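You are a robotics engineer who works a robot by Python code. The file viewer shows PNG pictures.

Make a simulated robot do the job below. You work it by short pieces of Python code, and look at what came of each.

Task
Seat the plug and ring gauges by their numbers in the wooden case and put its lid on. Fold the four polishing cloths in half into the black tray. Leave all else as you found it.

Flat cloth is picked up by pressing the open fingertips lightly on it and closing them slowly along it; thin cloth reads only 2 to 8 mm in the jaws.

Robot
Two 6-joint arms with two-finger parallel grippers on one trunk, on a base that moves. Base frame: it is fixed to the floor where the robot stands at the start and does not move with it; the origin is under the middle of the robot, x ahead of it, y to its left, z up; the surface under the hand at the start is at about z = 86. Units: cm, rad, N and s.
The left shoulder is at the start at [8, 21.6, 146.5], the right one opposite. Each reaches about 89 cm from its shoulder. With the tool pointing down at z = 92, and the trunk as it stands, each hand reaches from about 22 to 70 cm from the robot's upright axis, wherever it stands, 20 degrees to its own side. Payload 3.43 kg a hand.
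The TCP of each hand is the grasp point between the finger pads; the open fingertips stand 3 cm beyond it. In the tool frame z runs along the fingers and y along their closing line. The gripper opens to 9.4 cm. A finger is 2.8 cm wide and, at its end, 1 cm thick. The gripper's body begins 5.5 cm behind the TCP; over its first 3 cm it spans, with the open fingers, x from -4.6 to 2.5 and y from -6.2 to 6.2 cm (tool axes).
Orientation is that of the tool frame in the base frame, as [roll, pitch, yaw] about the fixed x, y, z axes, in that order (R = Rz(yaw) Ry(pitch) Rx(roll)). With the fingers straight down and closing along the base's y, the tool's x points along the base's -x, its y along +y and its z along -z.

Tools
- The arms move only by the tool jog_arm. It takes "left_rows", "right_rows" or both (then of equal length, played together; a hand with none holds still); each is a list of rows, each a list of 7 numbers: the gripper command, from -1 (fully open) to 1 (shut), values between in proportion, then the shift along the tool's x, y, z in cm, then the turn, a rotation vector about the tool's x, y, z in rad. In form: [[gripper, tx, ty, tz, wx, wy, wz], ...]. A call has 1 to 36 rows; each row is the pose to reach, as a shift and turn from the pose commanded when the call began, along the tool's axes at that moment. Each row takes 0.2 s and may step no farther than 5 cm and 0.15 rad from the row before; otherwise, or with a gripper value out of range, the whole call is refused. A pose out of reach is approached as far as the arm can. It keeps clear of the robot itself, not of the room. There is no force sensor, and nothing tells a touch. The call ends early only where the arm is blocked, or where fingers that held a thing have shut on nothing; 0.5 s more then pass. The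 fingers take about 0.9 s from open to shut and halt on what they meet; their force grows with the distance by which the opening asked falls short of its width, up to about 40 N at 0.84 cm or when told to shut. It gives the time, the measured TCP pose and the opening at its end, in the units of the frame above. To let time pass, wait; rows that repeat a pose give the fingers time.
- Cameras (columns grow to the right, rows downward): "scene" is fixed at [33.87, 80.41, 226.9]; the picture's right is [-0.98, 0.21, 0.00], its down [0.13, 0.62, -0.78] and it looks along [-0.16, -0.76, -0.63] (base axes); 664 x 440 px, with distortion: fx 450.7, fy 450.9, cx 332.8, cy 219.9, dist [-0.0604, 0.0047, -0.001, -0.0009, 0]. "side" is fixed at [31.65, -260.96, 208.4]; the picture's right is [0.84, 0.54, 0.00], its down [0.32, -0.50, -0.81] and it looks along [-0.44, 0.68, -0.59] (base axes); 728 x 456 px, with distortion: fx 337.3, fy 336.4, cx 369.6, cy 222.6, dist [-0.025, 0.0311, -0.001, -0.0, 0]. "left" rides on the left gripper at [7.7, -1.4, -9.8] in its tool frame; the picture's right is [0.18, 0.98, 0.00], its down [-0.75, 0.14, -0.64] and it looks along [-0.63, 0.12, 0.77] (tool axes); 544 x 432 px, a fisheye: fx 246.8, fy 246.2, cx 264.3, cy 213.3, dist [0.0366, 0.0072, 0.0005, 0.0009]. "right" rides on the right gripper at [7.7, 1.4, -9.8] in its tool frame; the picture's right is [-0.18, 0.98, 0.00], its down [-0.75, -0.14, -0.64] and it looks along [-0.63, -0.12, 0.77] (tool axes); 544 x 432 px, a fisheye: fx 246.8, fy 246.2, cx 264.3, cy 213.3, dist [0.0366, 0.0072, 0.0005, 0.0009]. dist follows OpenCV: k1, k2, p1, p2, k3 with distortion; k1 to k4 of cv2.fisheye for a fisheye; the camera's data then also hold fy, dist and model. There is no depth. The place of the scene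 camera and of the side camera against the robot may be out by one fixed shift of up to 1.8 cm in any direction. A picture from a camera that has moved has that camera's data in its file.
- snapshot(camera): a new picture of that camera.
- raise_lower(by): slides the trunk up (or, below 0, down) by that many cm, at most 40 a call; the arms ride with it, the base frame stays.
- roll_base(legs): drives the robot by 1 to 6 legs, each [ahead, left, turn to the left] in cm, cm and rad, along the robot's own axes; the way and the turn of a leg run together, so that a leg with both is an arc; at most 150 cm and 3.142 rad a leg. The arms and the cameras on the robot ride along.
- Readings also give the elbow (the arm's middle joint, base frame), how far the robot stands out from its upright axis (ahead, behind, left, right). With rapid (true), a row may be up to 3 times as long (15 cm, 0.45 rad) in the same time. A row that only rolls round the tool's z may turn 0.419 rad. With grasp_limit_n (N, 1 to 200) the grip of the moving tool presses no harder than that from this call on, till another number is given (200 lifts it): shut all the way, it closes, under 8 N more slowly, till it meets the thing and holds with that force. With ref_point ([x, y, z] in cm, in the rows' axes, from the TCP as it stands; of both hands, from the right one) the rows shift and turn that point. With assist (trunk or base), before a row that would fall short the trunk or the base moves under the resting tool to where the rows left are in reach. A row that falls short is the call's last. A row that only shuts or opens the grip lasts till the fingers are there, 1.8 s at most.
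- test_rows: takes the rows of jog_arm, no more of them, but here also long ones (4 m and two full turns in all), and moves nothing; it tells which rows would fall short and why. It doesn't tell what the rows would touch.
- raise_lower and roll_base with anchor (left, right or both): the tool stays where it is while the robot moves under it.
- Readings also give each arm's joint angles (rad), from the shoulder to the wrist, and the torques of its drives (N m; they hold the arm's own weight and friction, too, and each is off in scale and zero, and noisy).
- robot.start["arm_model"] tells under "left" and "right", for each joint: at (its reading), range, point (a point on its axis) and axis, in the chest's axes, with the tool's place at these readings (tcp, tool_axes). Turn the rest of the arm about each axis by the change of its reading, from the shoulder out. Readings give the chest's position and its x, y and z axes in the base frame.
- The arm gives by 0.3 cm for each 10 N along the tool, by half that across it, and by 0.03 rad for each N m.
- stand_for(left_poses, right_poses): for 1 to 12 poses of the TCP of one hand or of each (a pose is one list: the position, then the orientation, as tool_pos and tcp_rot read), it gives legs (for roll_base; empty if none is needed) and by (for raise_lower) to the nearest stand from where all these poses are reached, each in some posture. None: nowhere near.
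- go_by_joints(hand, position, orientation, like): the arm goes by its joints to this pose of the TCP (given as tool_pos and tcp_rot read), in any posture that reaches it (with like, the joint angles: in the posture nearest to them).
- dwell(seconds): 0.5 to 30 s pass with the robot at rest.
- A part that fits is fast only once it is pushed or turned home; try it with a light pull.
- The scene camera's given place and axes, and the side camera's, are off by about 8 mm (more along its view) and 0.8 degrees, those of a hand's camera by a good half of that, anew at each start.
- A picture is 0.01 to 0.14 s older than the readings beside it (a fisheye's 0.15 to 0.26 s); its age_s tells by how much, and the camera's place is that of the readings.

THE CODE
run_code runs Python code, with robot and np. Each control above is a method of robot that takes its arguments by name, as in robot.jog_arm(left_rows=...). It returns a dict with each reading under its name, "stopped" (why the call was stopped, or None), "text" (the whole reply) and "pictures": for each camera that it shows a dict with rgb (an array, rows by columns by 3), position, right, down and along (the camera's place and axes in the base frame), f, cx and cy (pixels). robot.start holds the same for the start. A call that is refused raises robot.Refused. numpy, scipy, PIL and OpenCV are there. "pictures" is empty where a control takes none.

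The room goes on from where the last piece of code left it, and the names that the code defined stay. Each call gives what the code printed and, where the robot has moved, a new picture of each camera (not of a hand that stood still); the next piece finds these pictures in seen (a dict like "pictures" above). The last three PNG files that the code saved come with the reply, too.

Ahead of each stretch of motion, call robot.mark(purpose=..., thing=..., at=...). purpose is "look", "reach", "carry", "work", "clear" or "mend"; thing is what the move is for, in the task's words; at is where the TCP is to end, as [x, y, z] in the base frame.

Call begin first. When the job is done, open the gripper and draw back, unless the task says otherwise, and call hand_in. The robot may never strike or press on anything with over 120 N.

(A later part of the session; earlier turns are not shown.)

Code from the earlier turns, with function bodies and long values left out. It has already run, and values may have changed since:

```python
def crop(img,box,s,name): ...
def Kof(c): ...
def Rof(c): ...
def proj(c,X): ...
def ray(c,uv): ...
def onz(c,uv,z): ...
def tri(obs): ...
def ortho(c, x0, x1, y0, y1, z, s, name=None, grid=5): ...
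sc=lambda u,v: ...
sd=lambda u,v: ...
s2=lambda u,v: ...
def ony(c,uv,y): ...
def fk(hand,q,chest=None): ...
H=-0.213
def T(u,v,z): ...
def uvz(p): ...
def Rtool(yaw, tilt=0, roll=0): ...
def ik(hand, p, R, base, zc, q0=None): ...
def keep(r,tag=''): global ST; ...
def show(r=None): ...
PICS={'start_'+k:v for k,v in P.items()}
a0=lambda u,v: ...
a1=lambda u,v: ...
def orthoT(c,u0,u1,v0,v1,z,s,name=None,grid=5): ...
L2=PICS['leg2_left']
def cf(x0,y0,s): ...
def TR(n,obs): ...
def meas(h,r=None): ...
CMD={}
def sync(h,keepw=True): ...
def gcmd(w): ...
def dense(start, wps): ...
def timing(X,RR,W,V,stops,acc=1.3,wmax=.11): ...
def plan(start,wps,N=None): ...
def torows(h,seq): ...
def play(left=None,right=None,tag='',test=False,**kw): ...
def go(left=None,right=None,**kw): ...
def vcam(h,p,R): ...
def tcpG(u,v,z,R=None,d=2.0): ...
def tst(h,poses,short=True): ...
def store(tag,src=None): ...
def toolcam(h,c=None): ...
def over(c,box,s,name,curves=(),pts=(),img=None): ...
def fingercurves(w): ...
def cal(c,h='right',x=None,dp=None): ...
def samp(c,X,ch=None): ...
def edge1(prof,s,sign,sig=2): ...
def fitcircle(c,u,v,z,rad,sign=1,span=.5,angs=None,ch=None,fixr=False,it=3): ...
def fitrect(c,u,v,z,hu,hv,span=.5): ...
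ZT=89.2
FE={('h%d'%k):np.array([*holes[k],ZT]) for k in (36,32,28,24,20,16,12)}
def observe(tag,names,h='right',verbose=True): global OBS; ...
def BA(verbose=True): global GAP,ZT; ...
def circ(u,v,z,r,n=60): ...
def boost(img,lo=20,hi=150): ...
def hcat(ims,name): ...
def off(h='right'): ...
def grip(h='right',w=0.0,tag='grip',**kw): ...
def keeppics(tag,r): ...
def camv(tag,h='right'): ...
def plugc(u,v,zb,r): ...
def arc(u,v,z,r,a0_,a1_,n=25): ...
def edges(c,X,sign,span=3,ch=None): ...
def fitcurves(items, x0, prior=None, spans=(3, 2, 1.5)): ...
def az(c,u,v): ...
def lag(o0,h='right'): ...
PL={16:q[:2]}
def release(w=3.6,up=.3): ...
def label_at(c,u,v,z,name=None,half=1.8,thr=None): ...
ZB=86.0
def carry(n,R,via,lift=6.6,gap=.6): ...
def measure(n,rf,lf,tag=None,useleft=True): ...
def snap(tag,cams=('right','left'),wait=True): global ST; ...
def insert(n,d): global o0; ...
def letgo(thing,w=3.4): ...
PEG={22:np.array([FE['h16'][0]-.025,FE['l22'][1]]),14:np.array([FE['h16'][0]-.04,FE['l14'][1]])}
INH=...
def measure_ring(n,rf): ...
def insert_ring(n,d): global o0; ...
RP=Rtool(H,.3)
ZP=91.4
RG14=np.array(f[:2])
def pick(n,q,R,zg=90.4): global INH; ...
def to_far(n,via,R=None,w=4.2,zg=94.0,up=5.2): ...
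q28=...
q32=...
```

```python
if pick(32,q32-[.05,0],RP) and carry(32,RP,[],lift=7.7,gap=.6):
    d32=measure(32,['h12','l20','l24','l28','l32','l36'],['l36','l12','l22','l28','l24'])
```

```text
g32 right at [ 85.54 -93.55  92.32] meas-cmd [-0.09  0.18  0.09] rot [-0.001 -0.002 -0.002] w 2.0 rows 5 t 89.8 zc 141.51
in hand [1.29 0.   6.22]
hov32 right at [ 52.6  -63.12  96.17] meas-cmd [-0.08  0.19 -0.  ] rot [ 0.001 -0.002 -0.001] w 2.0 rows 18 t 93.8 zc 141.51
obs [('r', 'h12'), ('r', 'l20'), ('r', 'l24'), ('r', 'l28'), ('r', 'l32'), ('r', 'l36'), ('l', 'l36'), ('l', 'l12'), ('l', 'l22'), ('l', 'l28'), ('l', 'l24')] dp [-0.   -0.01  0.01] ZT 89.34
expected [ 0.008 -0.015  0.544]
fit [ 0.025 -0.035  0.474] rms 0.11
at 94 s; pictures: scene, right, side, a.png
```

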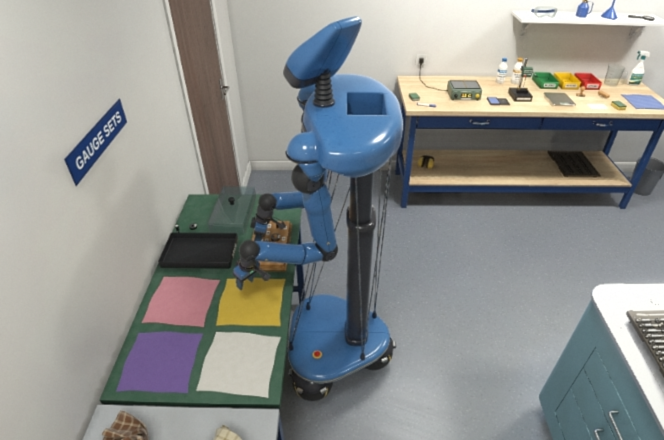

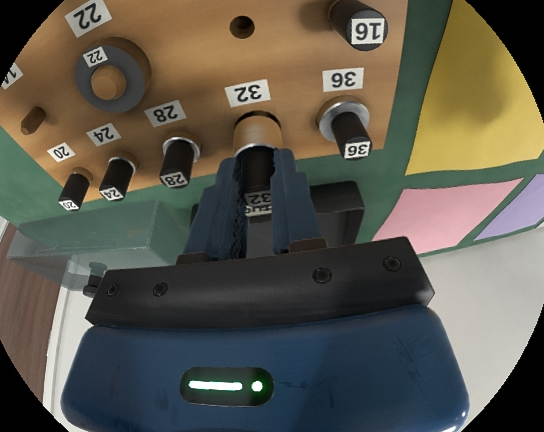

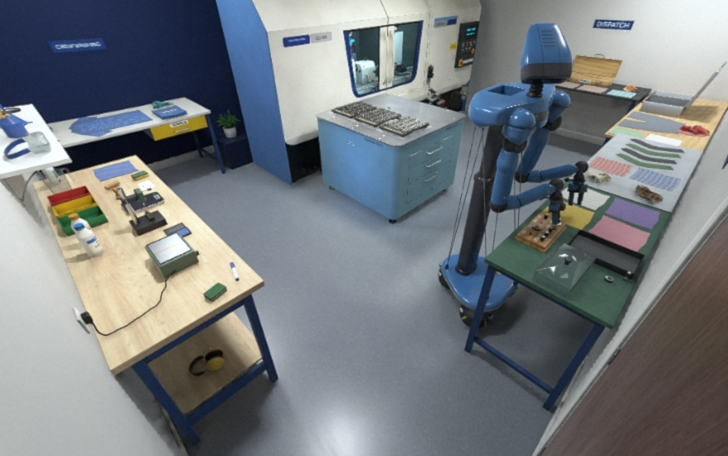

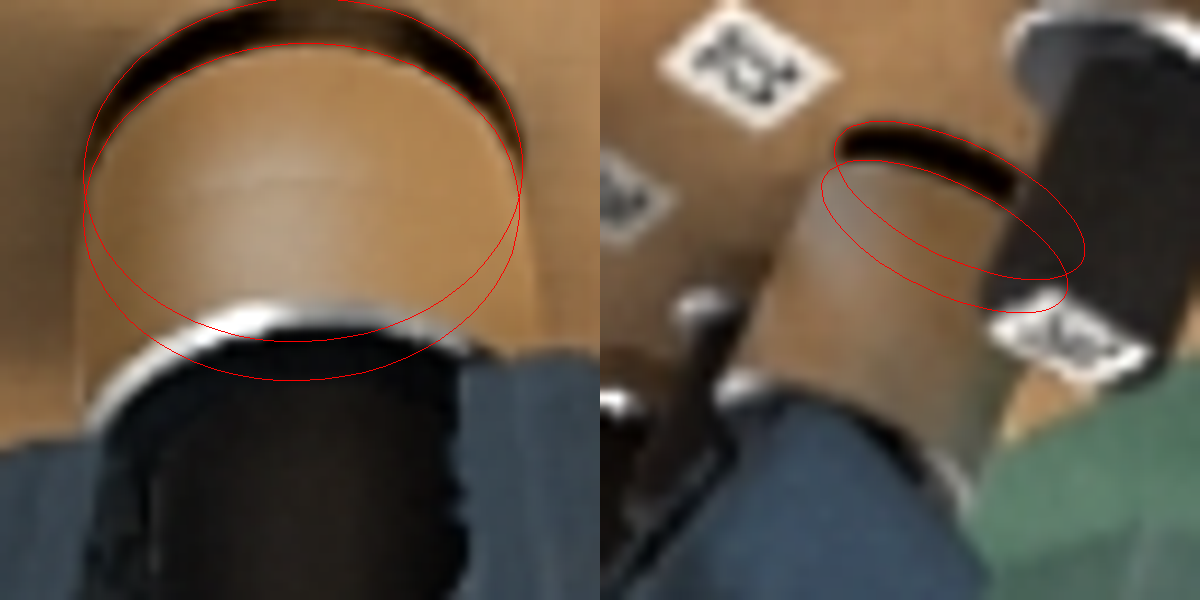

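```python
print(insert(32,np.array([.01,-.03,.54])))
crop(boost(PICS['pre24_right']['rgb'],0,130),(390,0,544,190),6,'a.png')
crop(boost(L2['rgb'],0,130),(170,20,410,290),4.2,'b.png')
crop(boost(PICS['pre32_right']['rgb'],0,130),(400,30,544,220),6,'c.png')
```

```text
in right at [ 52.61 -63.1   95.07] meas-cmd [-0.06  0.17 -0.01] rot [ 0.    -0.005 -0.001] w 2.0 rows 4 t 95.5 zc 141.51
[ 0.01  0.   -0.03] [-0.57, 6.1, -0.09, 6.93, 0.0, -0.05, -0.08]
seat right at [ 52.62 -63.06  93.52] meas-cmd [-0.05  0.21  0.34] rot [-0.001 -0.007 -0.001] w 2.0 rows 4 t 96.4 zc 141.53
[0.02 0.04 0.32] [-1.45, 3.59, -0.13, 4.09, 0.61, -0.12, 0.04]
depth 2.18
True
at 96 s; pictures: scene, right, side, a.png, b.png, c.png
```

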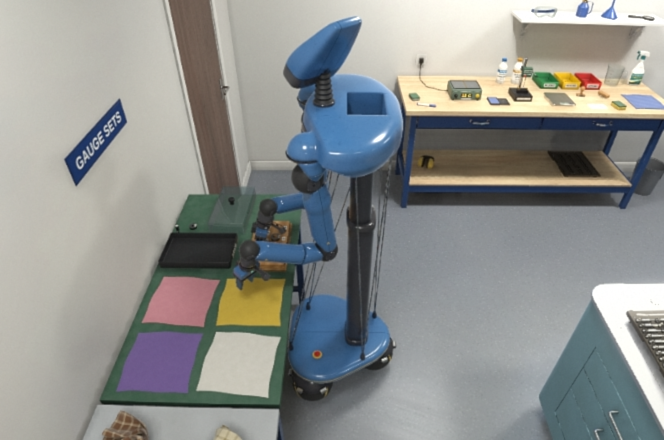

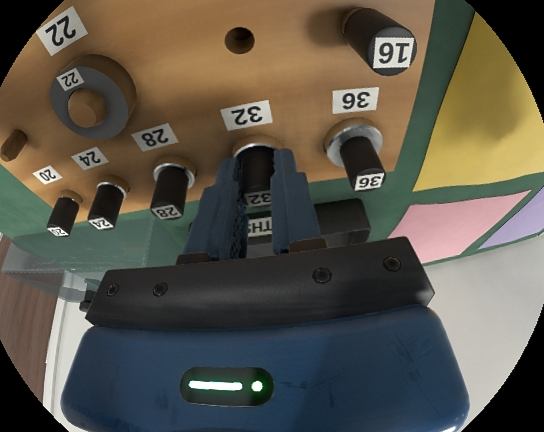

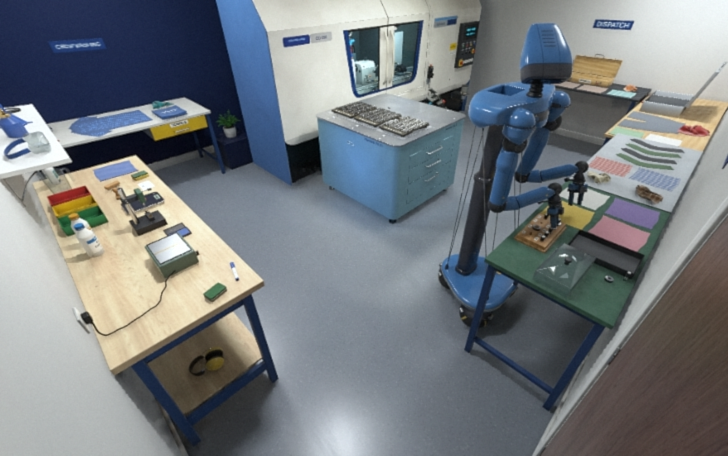

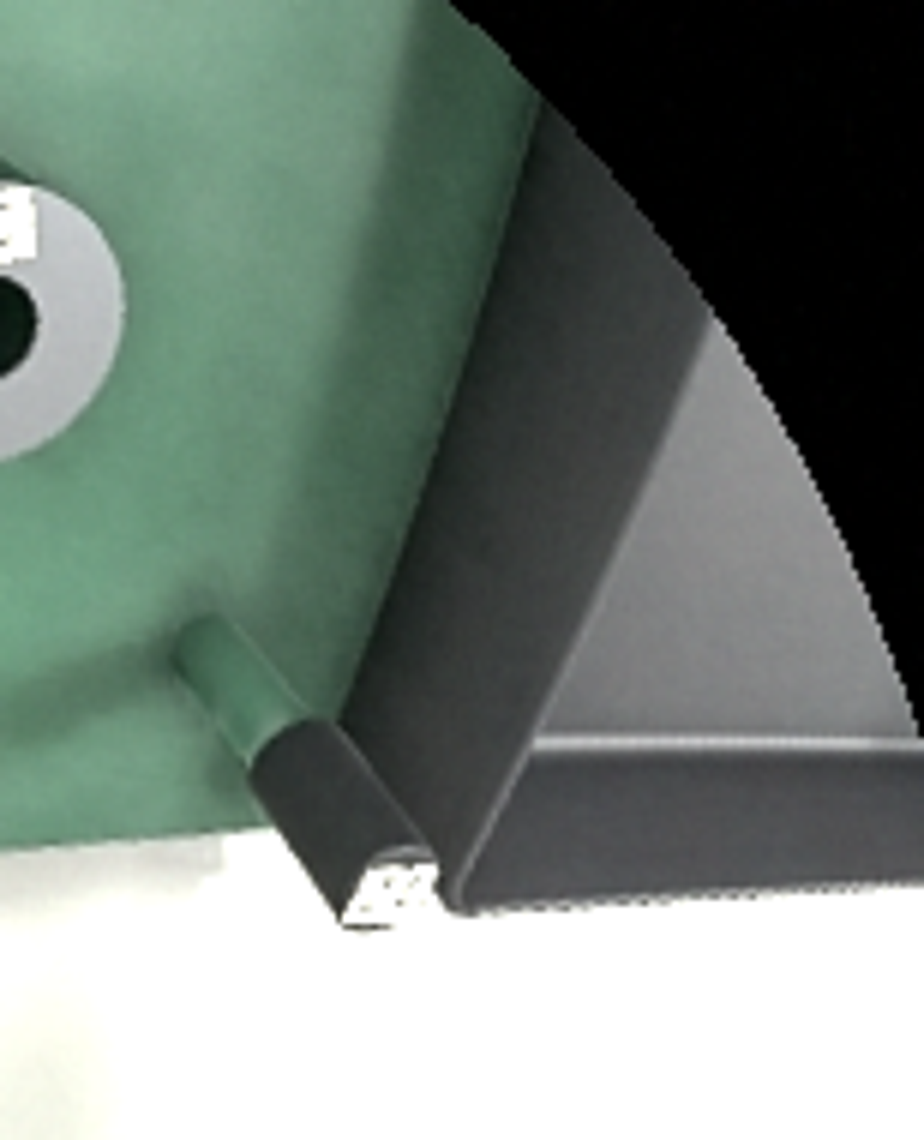

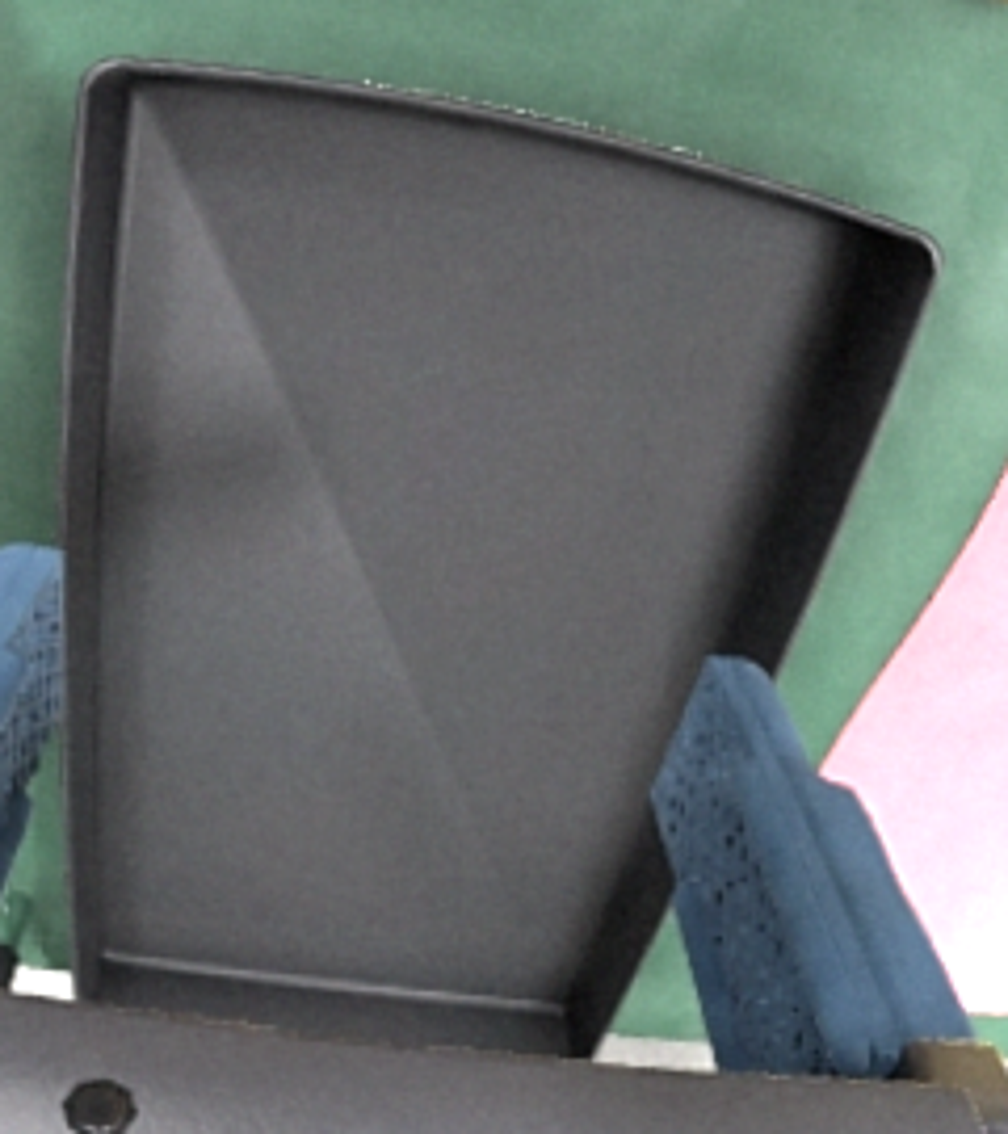

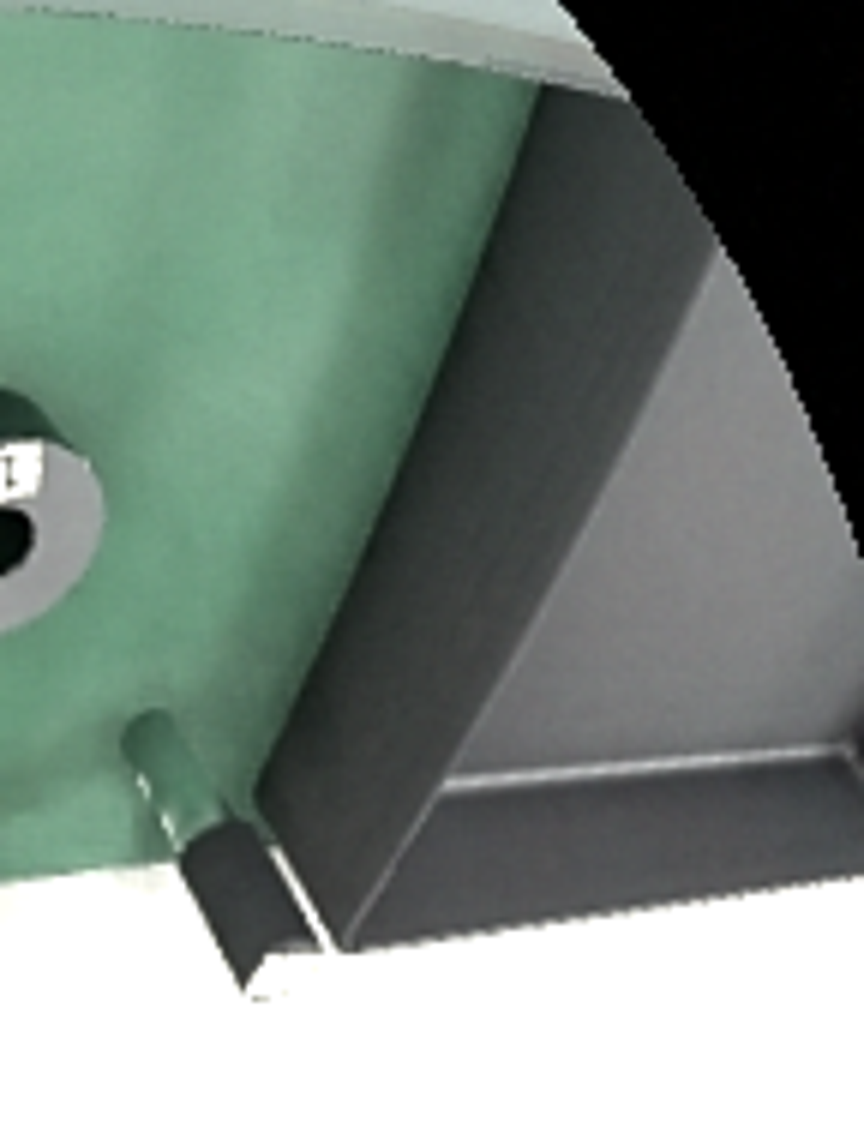

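```python
ca=cal(PICS['pre24_right']); cc=cal(PICS['pre32_right']); cb=cal(L2,'left')
fa_=cf(390,0,6); fc=cf(400,30,6); fb_=cf(170,20,4.2)
print('foot',[uvz(onz(ca,fa_(*p),86))[:2].round(2) for p in [(540,100),(440,450),(342,720)]],[uvz(onz(cc,fc(*p),86))[:2].round(2) for p in [(543,85),(255,795)]])
for z in (89,89.5,90):
    print(z,'rim',[uvz(onz(ca,fa_(*p),z))[:2].round(2) for p in [(705,320),(530,742),(450,905)]],[uvz(onz(cc,fc(*p),z))[:2].round(2) for p in [(718,250),(342,948)]],'left cam',[uvz(onz(cb,fb_(*p),z))[:2].round(2) for p in [(80,95),(76,990),(120,58),(915,228),(942,265),(595,1055)]])
print('floor',[uvz(onz(cb,fb_(*p),86.3))[:2].round(2) for p in [(133,95),(105,955),(565,1010),(845,225)]])
for yaw,tl in ((0,.3),(0,.35),(.3,.35),(.5,.35),(-.3,.35)):
    Rr=Rtool(H+yaw,tl)
    print(yaw,tl,'pick',tst('right',[(tcpG(70,-70,98,Rr),Rr),(tcpG(94.2,-76.45,98,Rr),Rr),(tcpG(94.2,-76.45,90.6,Rr),Rr)])[:100],'| seat',tst('right',[(tcpG(56,-66,98,Rr),Rr),(tcpG(46,-62.5,97.7,Rr),Rr),(tcpG(46,-62.5,91.4,Rr),Rr)])[:100])
```

```text
foot [array([ 85.35, -73.52]), array([ 90.6 , -73.44]), array([ 95.64, -73.42])] [array([ 81.56, -73.46]), array([ 96.19, -73.33])]
89 rim [array([ 86.93, -72.69]), array([ 93.66, -72.5 ]), array([ 97.05, -72.4 ])] [array([ 82.36, -72.39]), array([ 97.5 , -72.18])] left cam [array([ 65.46, -74.03]), array([ 95.36, -74.05]), array([ 64.56, -73.2 ]), array([ 64.56, -54.47]), array([ 65.2 , -53.42]), array([ 95.91, -53.53])]
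89.5 rim [array([ 86.74, -73.3 ]), array([ 93.23, -73.12]), array([ 96.5 , -73.02])] [array([ 82.11, -73.08]), array([ 96.72, -72.87])] left cam [array([ 65.44, -73.89]), array([ 94.74, -73.91]), array([ 64.56, -73.08]), array([ 64.55, -54.73]), array([ 65.18, -53.7 ]), array([ 95.28, -53.81])]
90 rim [array([ 86.55, -73.91]), array([ 92.8 , -73.73]), array([ 95.95, -73.64])] [array([ 81.87, -73.77]), array([ 95.94, -73.57])] left cam [array([ 65.42, -73.75]), array([ 94.11, -73.78]), array([ 64.55, -72.96]), array([ 64.55, -54.98]), array([ 65.16, -53.98]), array([ 94.64, -54.08])]
floor [array([ 65.5 , -73.42]), array([ 96.24, -73.46]), array([ 96.44, -54.31]), array([ 65.15, -55.05])]
0 0.3 pick every row is in reach | seat right hand would fall short: row 2, 3 (row 2: the arm would meet the robot's body; short by 1.5 cm a
0 0.35 pick every row is in reach | seat right hand would fall short: row 2, 3 (row 2: the arm would meet the robot's body; short by 1.9 cm a
0.3 0.35 pick every row is in reach | seat right hand would fall short: row 2, 3 (row 2: the arm would meet the robot's body; short by 0.3 cm a
0.5 0.35 pick every row is in reach | seat every row is in reach
-0.3 0.35 pick every row is in reach | seat right hand would fall short: row 2, 3 (row 2: the arm would meet the robot's body; short by 3.7 cm a
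at 96 s; pictures: scene, side
```

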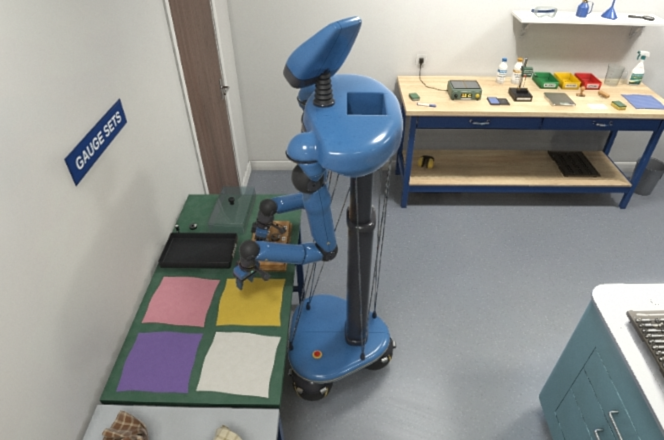

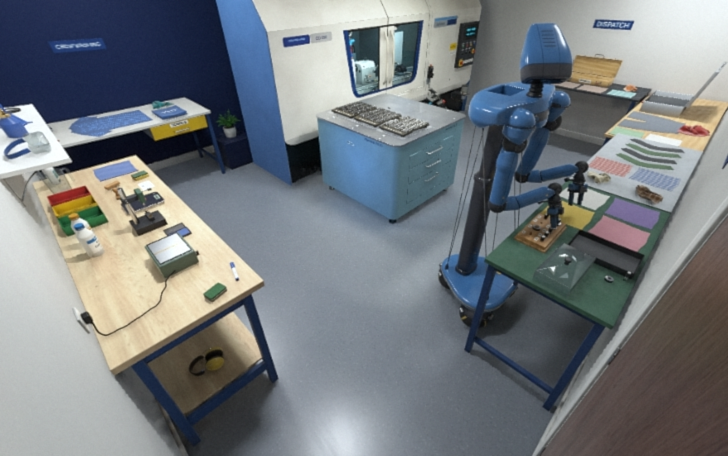

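```python
R12=Rtool(H,.33); R12s=Rtool(H+.55,.33)
print(tst('right',[(tcpG(56,-66,98,R12s),R12s),(tcpG(46,-62.5,97.9,R12s),R12s),(tcpG(46,-62.5,91.4,R12s),R12s)]))
PL[12]=np.array([94.2,-76.45]); o0=T(-.09,.2,.08)
letgo('plug gauge 32',3.2); q12=to_far(12,[],R=R12,w=3.0,up=5.2,zg=93.8)
```

```text
every row is in reach
rel right at [ 52.51 -63.19  93.5 ] meas-cmd [-0.16  0.09  0.02] rot [-0.     0.002 -0.002] w 3.2 rows 1 t 97.2 zc 141.5
pre12 right at [ 93.56 -76.47  95.77] meas-cmd [-0.08  0.18  0.16] rot [-0.001  0.002  0.001] w 3.2 rows 16 t 100.8 zc 141.51
label [ 94.21 -76.44] (1.9, 1.9, 90) was [ 94.2  -76.45]
at 101 s; pictures: scene, right, side, b.png
```

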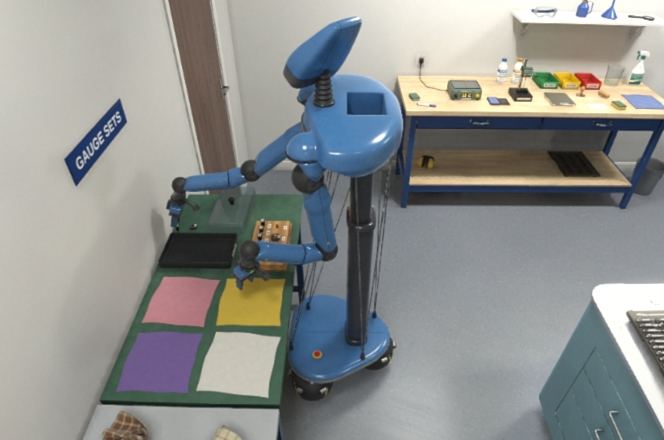

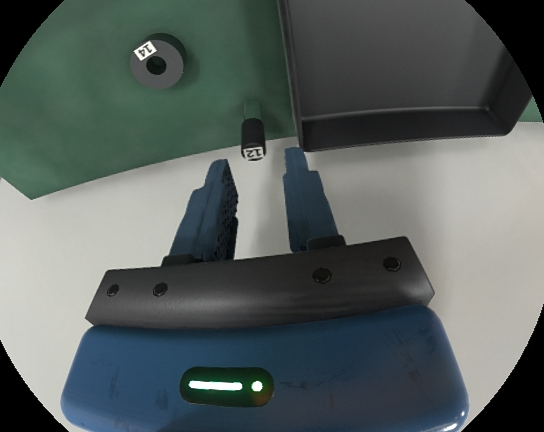

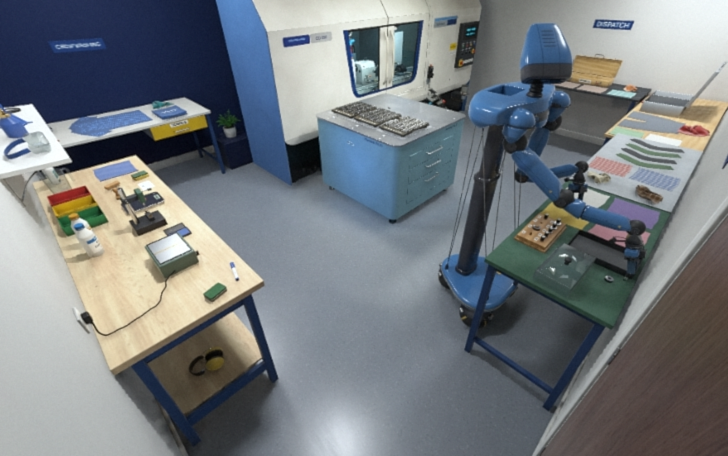

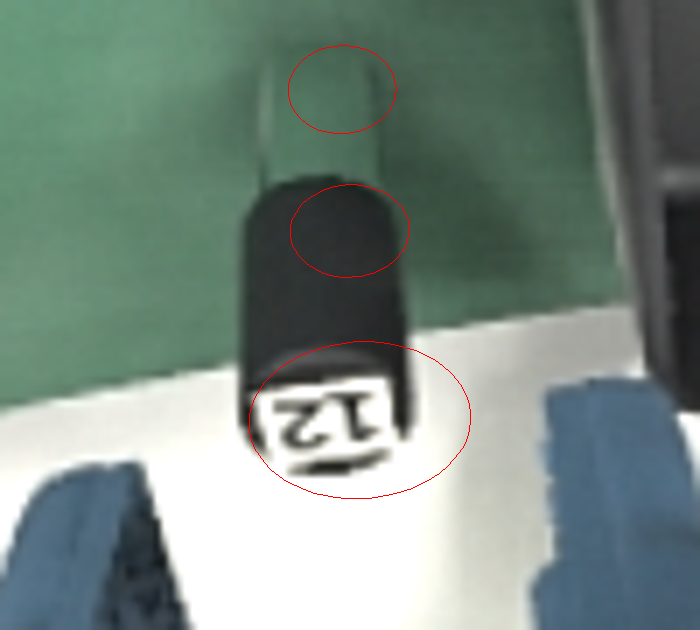

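```python
c=cal(PICS['pre12_right']); uv=proj(c,T(*q12,90))[0].astype(int); f=cf(uv[0]-50,uv[1]-45,7)
q=uvz(onz(c,f(326,417),ZP))[:2]; print(q); print('ring',np.round(fitcircle(c,*RG14,87.2,.7,span=.35),2))
def pick(n,q,R,zg=90.4,w=3.4):
    o=off(); pg=tcpG(q[0],q[1],zg,R)-o
    robot.mark(purpose='reach',thing='plug gauge %d'%n,at=list(pg+o))
    seq=plan(CMD['right'],[dict(p=pg+[0,0,2.0],R=R,w=w,r=1.2,v=2),dict(p=pg,w=w,v=1.3)])
    play(right=seq+[[pg,R,0.0]],tag='g%d'%n)
    p,Rm=meas('right'); global INH
    INH=Rm.T@(T(q[0],q[1],ZB)-p); INH[1]=(Rm.T@(T(q[0],q[1],ZB)-T(q[0],q[1],zg)))[1]
    print('in hand',INH.round(2))
    return 1.3<ST['right_width']<2.2
if pick(12,q-[.03,0],R12,zg=90.45,w=2.75) and carry(12,R12s,[],lift=7.7,gap=.55):
    d12=measure(12,['l12','l16','l22','l14','l32','l28'],['l36','l12','l16','l22','l28','l24'])
```

```text
[ 94.05505701 -76.71986341]
ring [ 88.44 -81.89   0.69   0.01   0.83]
g12 right at [ 93.35 -76.73  92.32] meas-cmd [-0.13  0.2   0.12] rot [-0.003  0.003  0.002] w 1.44 rows 5 t 103.3 zc 141.51
in hand [1.4  0.02 6.2 ]
hov12 right at [ 45.49 -62.88  96.09] meas-cmd [-0.09  0.16 -0.  ] rot [ 0.001 -0.002  0.004] w 1.42 rows 19 t 107.5 zc 141.51
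obs [('r', 'l12'), ('r', 'l16'), ('r', 'l22'), ('r', 'l28'), ('l', 'l36'), ('l', 'l12'), ('l', 'l16'), ('l', 'l22'), ('l', 'l28'), ('l', 'l24')] dp [ 0.03  0.01 -0.  ] ZT 89.32
expected [ 0.079 -0.011  0.467]
fit [-0.146 -0.127  0.812] rms 0.23
at 108 s; pictures: scene, right, side, a.png
```

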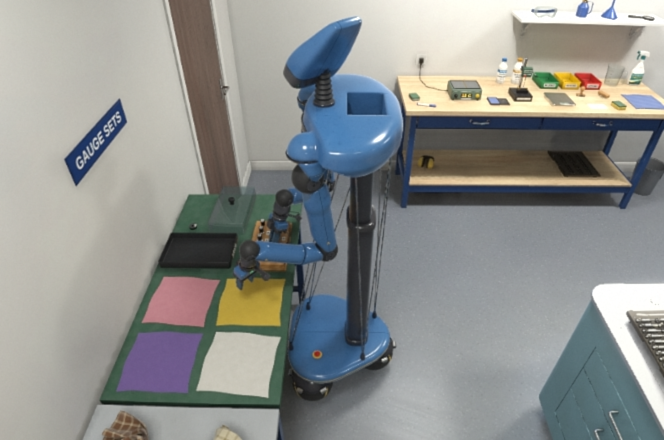

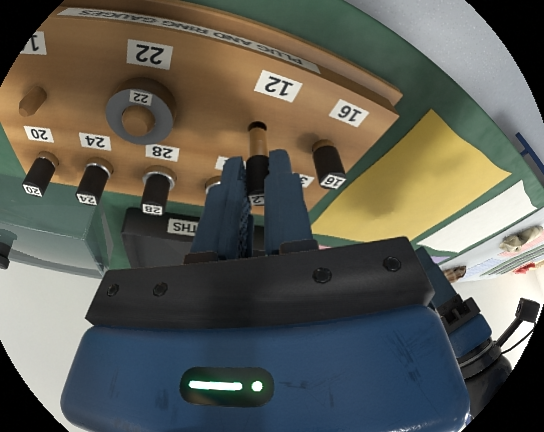

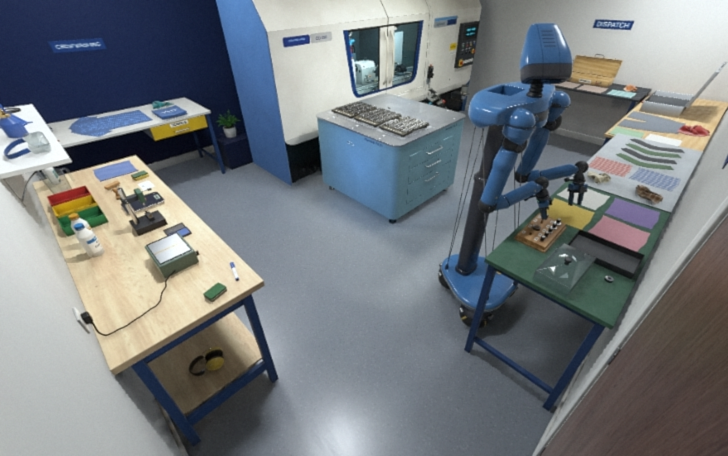

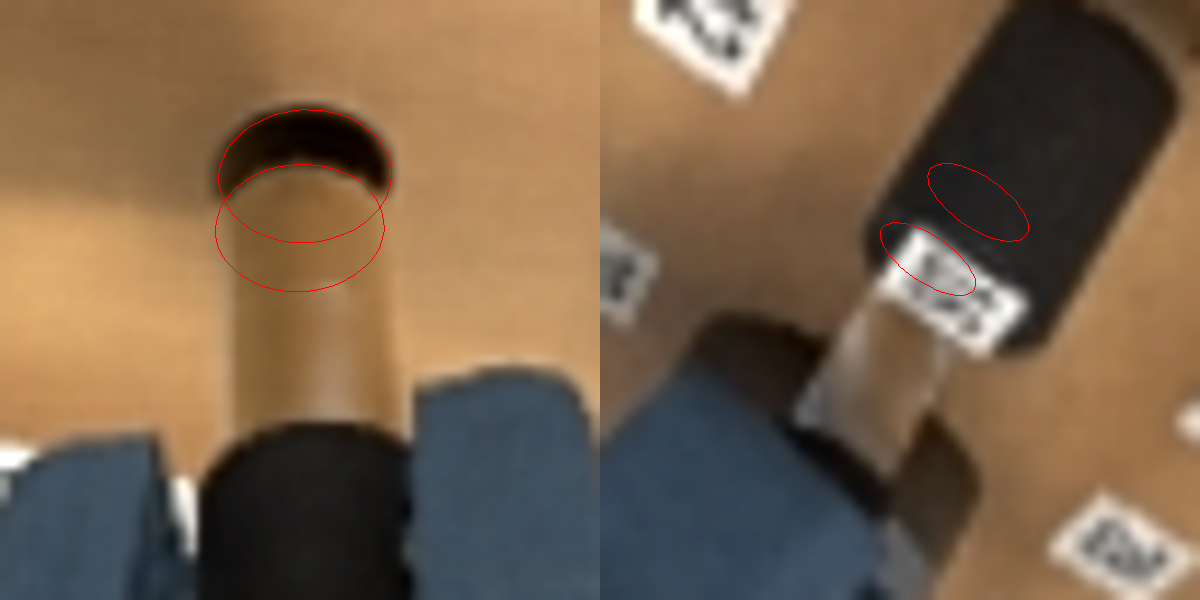

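```python
cr=camv('hov12'); cl=camv('hov12','left'); hu,hv,_=FE['h12']; ar=az(cr,hu,hv); zb=ZT+.43
x,rms,E=fitcurves([(cr,lambda x:arc(x[0],x[1],zb,.6,ar-55,ar+55),1,None)],[hu,hv],spans=(2,1.5,1)); print((x-[hu,hv]).round(3),rms)
xh,rms,E=fitcurves([(cr,lambda x:arc(x[0],x[1],ZT,.64,ar-75,ar+75),-1,None)],[hu,hv],spans=(1,1)); print((xh-[hu,hv]).round(3),rms)
ims=[]
for c in (cr,cl):
    uv=proj(c,T(hu,hv,ZT+2))[0].astype(int); hw=32 if c is cr else 26
    ims.append(over(c,(uv[0]-hw,uv[1]-hw,uv[0]+hw,uv[1]+hw),300/hw,None,[circ(*x,zb+k,.6) for k in (0,1.3,2.6)]+[circ(*x,zb+2.7,.75)],img=boost(c['rgb'],0,200)))
hcat(ims,'a.png')
```

```text
[0.127 0.   ] 0.11449024933894673
[-0.03  -0.034] 0.07871676149803596
at 108 s; pictures: a.png
```

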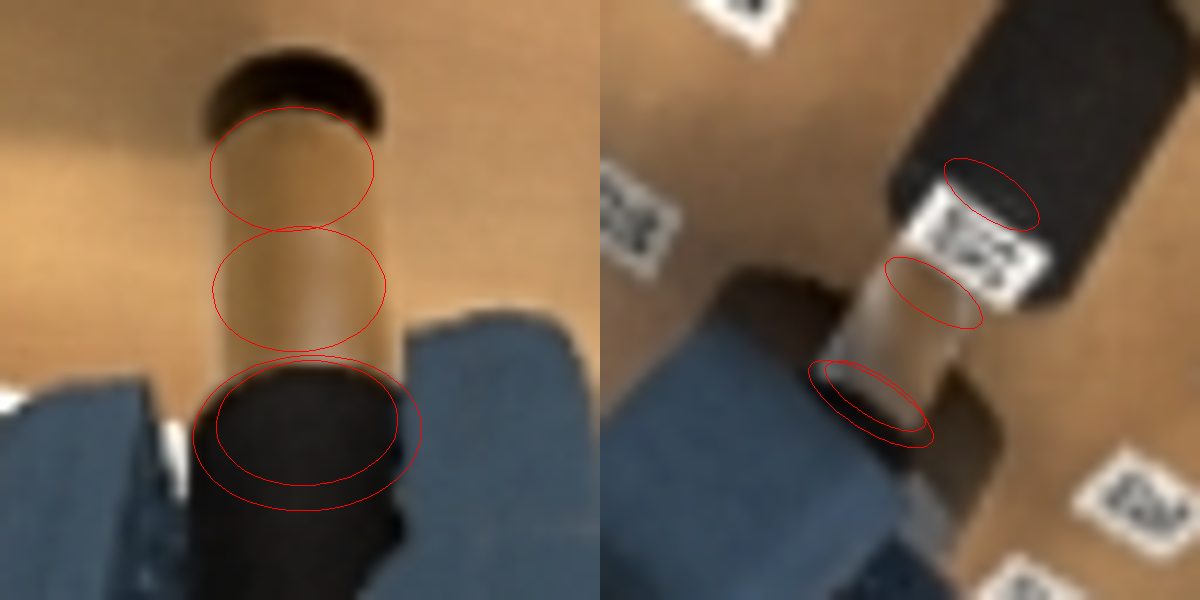

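```python
print(insert(12,np.array([.06,-.01,.52])))
RG14=np.array([88.44,-81.85])
for tl in (0,.1,.15):
    Rr=Rtool(H,tl)
    print(tl,'pick',tst('right',[(tcpG(60,-70,98,Rr),Rr),(tcpG(*RG14,95,Rr,3),Rr),(tcpG(*RG14,86.3,Rr,3),Rr)])[:120],'| seat',tst('right',[(tcpG(60,-76,95,Rr,3),Rr),(tcpG(*PEG[14],94.3,Rr,3),Rr),(tcpG(*PEG[14],89.5,Rr,3),Rr)])[:120])
```

```text
in right at [ 45.45 -62.87  95.02] meas-cmd [-0.08  0.16 -0.  ] rot [ 0.001 -0.002  0.004] w 1.42 rows 4 t 109.0 zc 141.51
[ 0.01  0.02 -0.02] [-0.03, 2.54, -0.15, 7.26, -0.21, 0.45, -0.01]
seat right at [ 45.39 -62.85  93.51] meas-cmd [-0.13  0.18  0.39] rot [ 0.003 -0.006  0.004] w 1.42 rows 4 t 110.1 zc 141.53
[-0.04  0.04  0.37] [-1.11, 0.49, -0.14, 3.0, 0.19, 0.22, 0.03]
depth 2.13
True
0 pick right hand would fall short: row 1, 2, 3 (row 1: joint 5 at its end (1 is at the shoulder); short by 5.1 cm and 0.175 ra | seat right hand would fall short: row 1, 2 (row 1: joint 5 at its end (1 is at the shoulder); short by 4.0 cm and 0.122 rad; 
0.1 pick right hand would fall short: row 1, 2 (row 1: joint 5 at its end (1 is at the shoulder); short by 2.6 cm and 0.087 rad;  | seat every row is in reach
0.15 pick right hand would fall short: row 1 (row 1: joint 5 at its end (1 is at the shoulder); short by 0.8 cm and 0.035 rad; ano | seat every row is in reach
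at 110 s; pictures: scene, right, side
```

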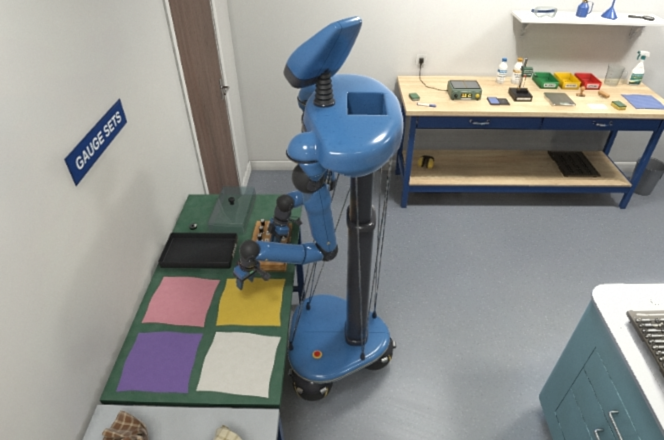

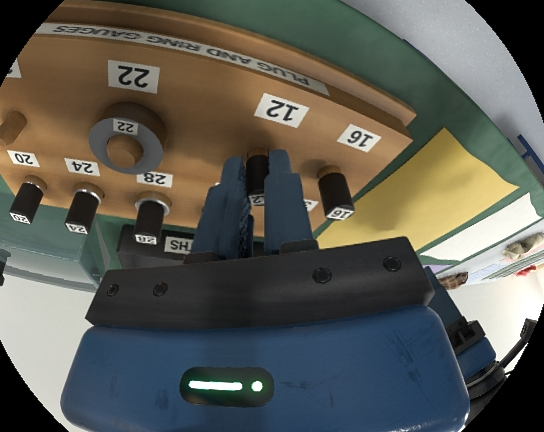

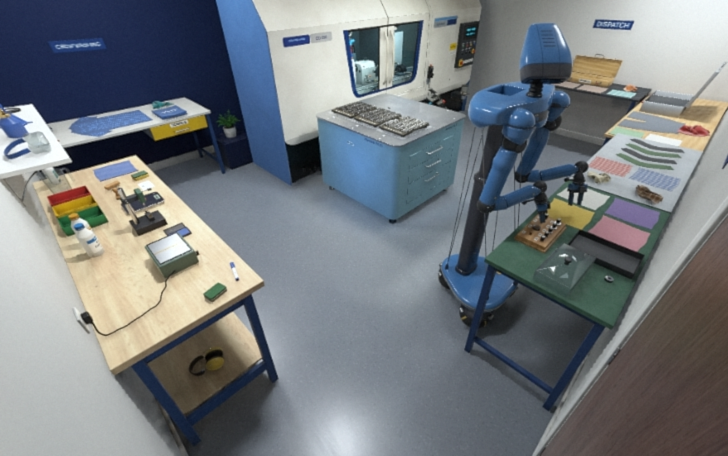

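```python
R14=Rtool(H,.1); o0=T(-.09,.19,.06)
letgo('plug gauge 12',2.6)
wp=[dict(p=CMD['right'][0]+[0,0,4.6],r=1.6,v=2.5),dict(p=T(66,-70,97.8),R=Rtool(H+.2,.24),r=8),dict(p=tcpG(*RG14,94.5,R14,3)-o0,R=R14,w=5.3,r=3),dict(p=tcpG(*RG14,89.0,R14,3)-o0,v=2.2)]
t=go(right=wp,test=True)['text']; print(t)
if 'every row' in t:
    robot.mark(purpose='reach',thing='ring gauge 14',at=list(tcpG(*RG14,86.35,R14,3)))
    r=go(right=wp,tag='pre14'); snap('pre14',('right',))
    c=cal(PICS['pre14_right'])
    fi=fitcircle(c,*RG14,87.2,.7,span=.3); print(np.round(fi,3))
    over(c,(200,90,330,220),7,'a.png',[circ(fi[0],fi[1],87.2,.7),circ(fi[0],fi[1],87.2,1.85),circ(fi[0],fi[1],86,1.85)],img=boost(c['rgb'],0,150))
```

```text
rel right at [ 45.41 -62.86  93.39] meas-cmd [-0.11  0.18 -0.03] rot [-0.001 -0.002  0.004] w 2.63 rows 1 t 110.9 zc 141.5
every row is in reach
pre14 right at [ 88.16 -81.81  91.98] meas-cmd [-0.07  0.23  0.05] rot [-0.004 -0.002  0.003] w 5.33 rows 18 t 115.2 zc 141.51
[ 88.452 -81.893   0.688   0.016   0.819]
at 116 s; pictures: scene, right, side, a.png
```

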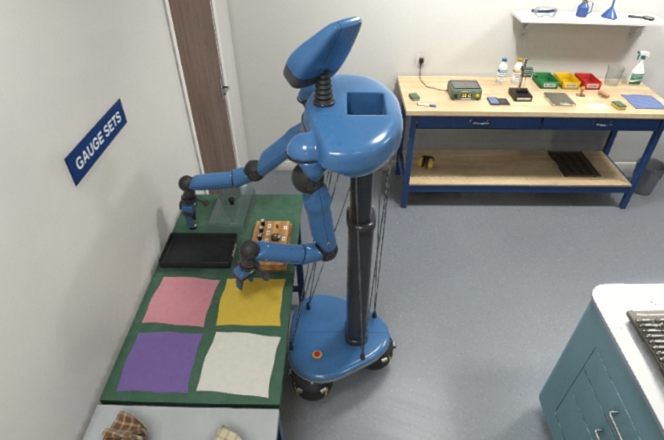

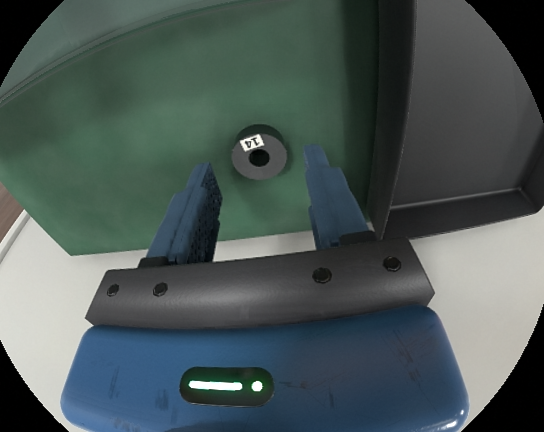

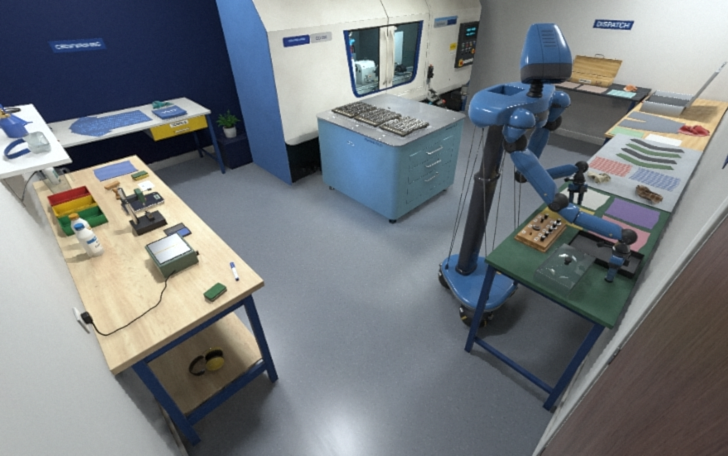

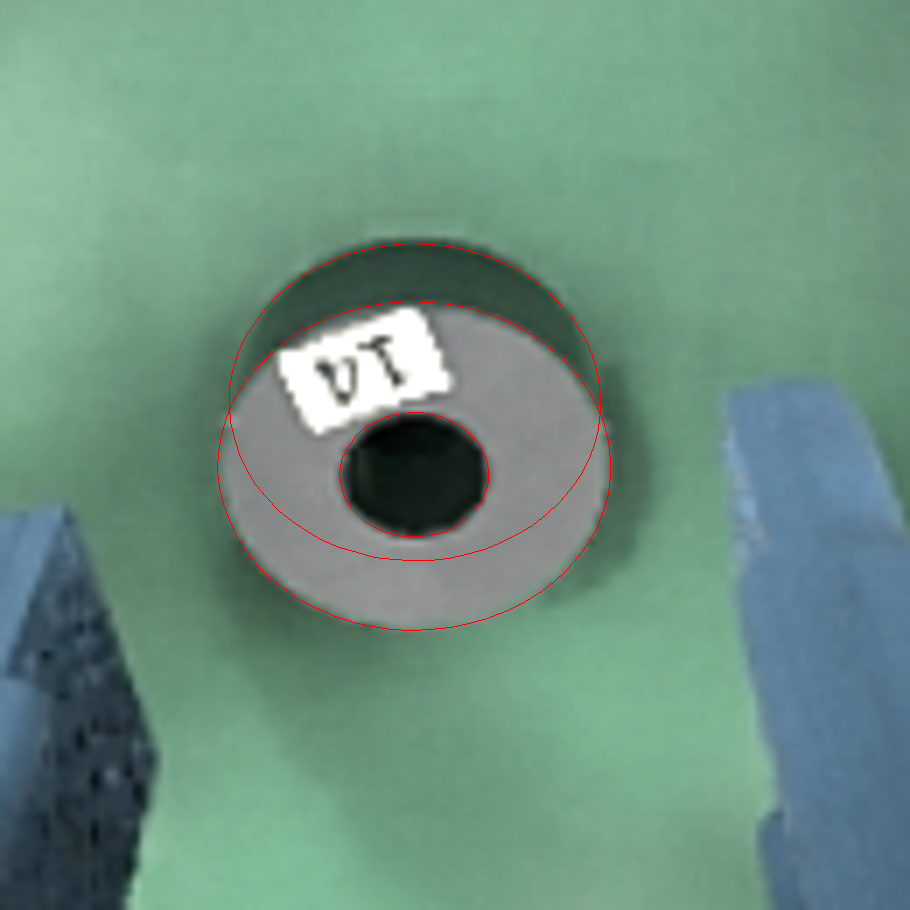

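```python
o=off(); RG=np.array(fi[:2]); pg=tcpG(RG[0]+.04,RG[1],86.33,R14,3)-o
robot.mark(purpose='reach',thing='ring gauge 14',at=list(pg+o))
seq=plan(CMD['right'],[dict(p=pg,w=4.8,v=1.3)])
play(right=seq+[[pg,R14,0.0]],tag='g14')
if 3.3<ST['right_width']<3.9:
    p,Rm=meas('right'); INH=Rm.T@(T(*RG,ZB)-p); INH[1]=0; print(INH)
    PEG[14]=np.array([46.23,-78.31])
    o=off(); tgt=T(*PEG[14],ZT+2.0+.5)-Rm@INH-o; zc=CMD['right'][0][2]+7.9
    wp=[dict(p=CMD['right'][0]+[0,0,7.9],r=3.5,v=3),dict(p=np.r_[tgt[:2],zc],r=1.6),dict(p=tgt,v=1.2)]
    t=go(right=wp,test=True)['text']; print(t)
    if 'every row' in t:
        robot.mark(purpose='carry',thing='ring gauge 14',at=list(tgt+o-[0,0,2.5]))
        go(right=wp,tag='hov14'); snap('hov14')
        d14=measure_ring(14,['l22','l14','l12','l16','l28'])
```

```text
g14 right at [ 88.27 -81.9   89.34] meas-cmd [0.   0.22 0.09] rot [-0.004 -0.     0.003] w 3.46 rows 4 t 118.0 zc 141.51
[0.15383561 0.         3.34146731]
every row is in reach
hov14 right at [ 45.97 -78.37  95.16] meas-cmd [-0.08  0.14  0.09] rot [-0.003  0.001  0.003] w 3.46 rows 17 t 121.8 zc 141.51
dp [ 0.01 -0.   -0.01] expected [-0.063 -0.09   2.511]
bore [ 46.406 -78.441   0.69    0.007   0.847] [ 0.176 -0.131]
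at 122 s; pictures: scene, right, side, a.png
```

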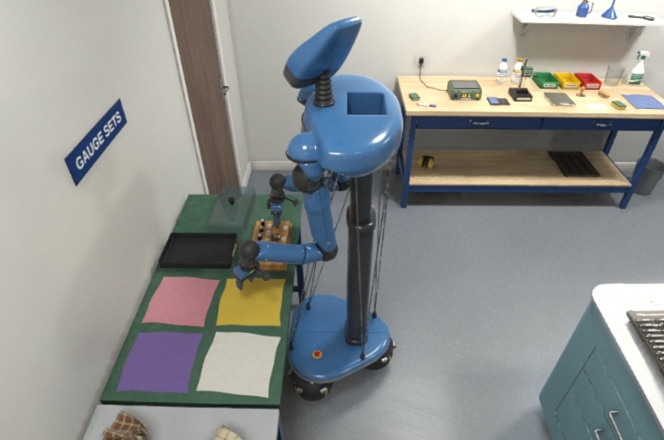

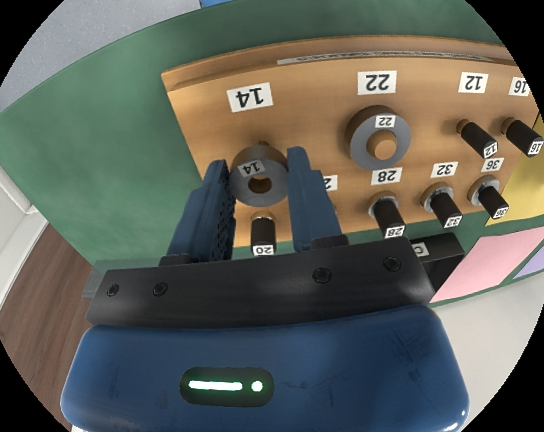

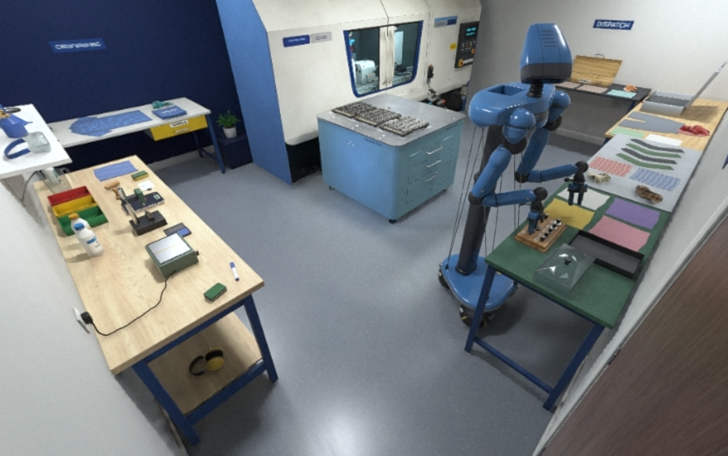

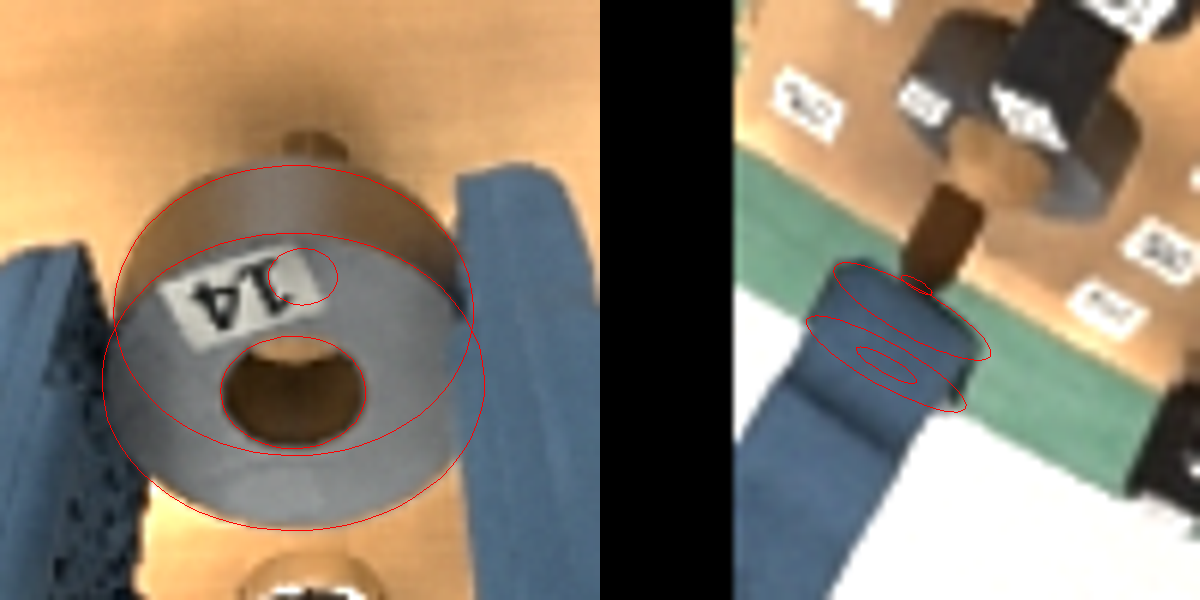

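```python
print(insert_ring(14,np.array([0.01,-.12,2.5])))
snap('seat14')
c=cal(PICS['seat14_right']); 
hcat([over(c,(200,110,330,230),5,None,[circ(*PEG[14],ZT,1.8),circ(*PEG[14],ZT+1.4,1.8),circ(*PEG[14],ZT+1.4,.7)],img=boost(c['rgb'],0,170)),over(cal(PICS['seat14_left'],'left'),(0,170,70,250),7.5,None)],'a.png')
```

```text
in right at [ 45.93 -78.3   93.77] meas-cmd [-0.1  0.1  0.1] rot [-0.004 -0.     0.003] w 3.46 rows 4 t 123.3 zc 141.51
[-0.03 -0.04 -0.01]
seat right at [ 45.96 -78.29  92.67] meas-cmd [-0.07  0.1   0.3 ] rot [-0.004 -0.     0.003] w 3.46 rows 3 t 124.1 zc 141.52
[ 0.   -0.03  0.19]
left to top -0.01
True
at 125 s; pictures: scene, right, side, a.png
```

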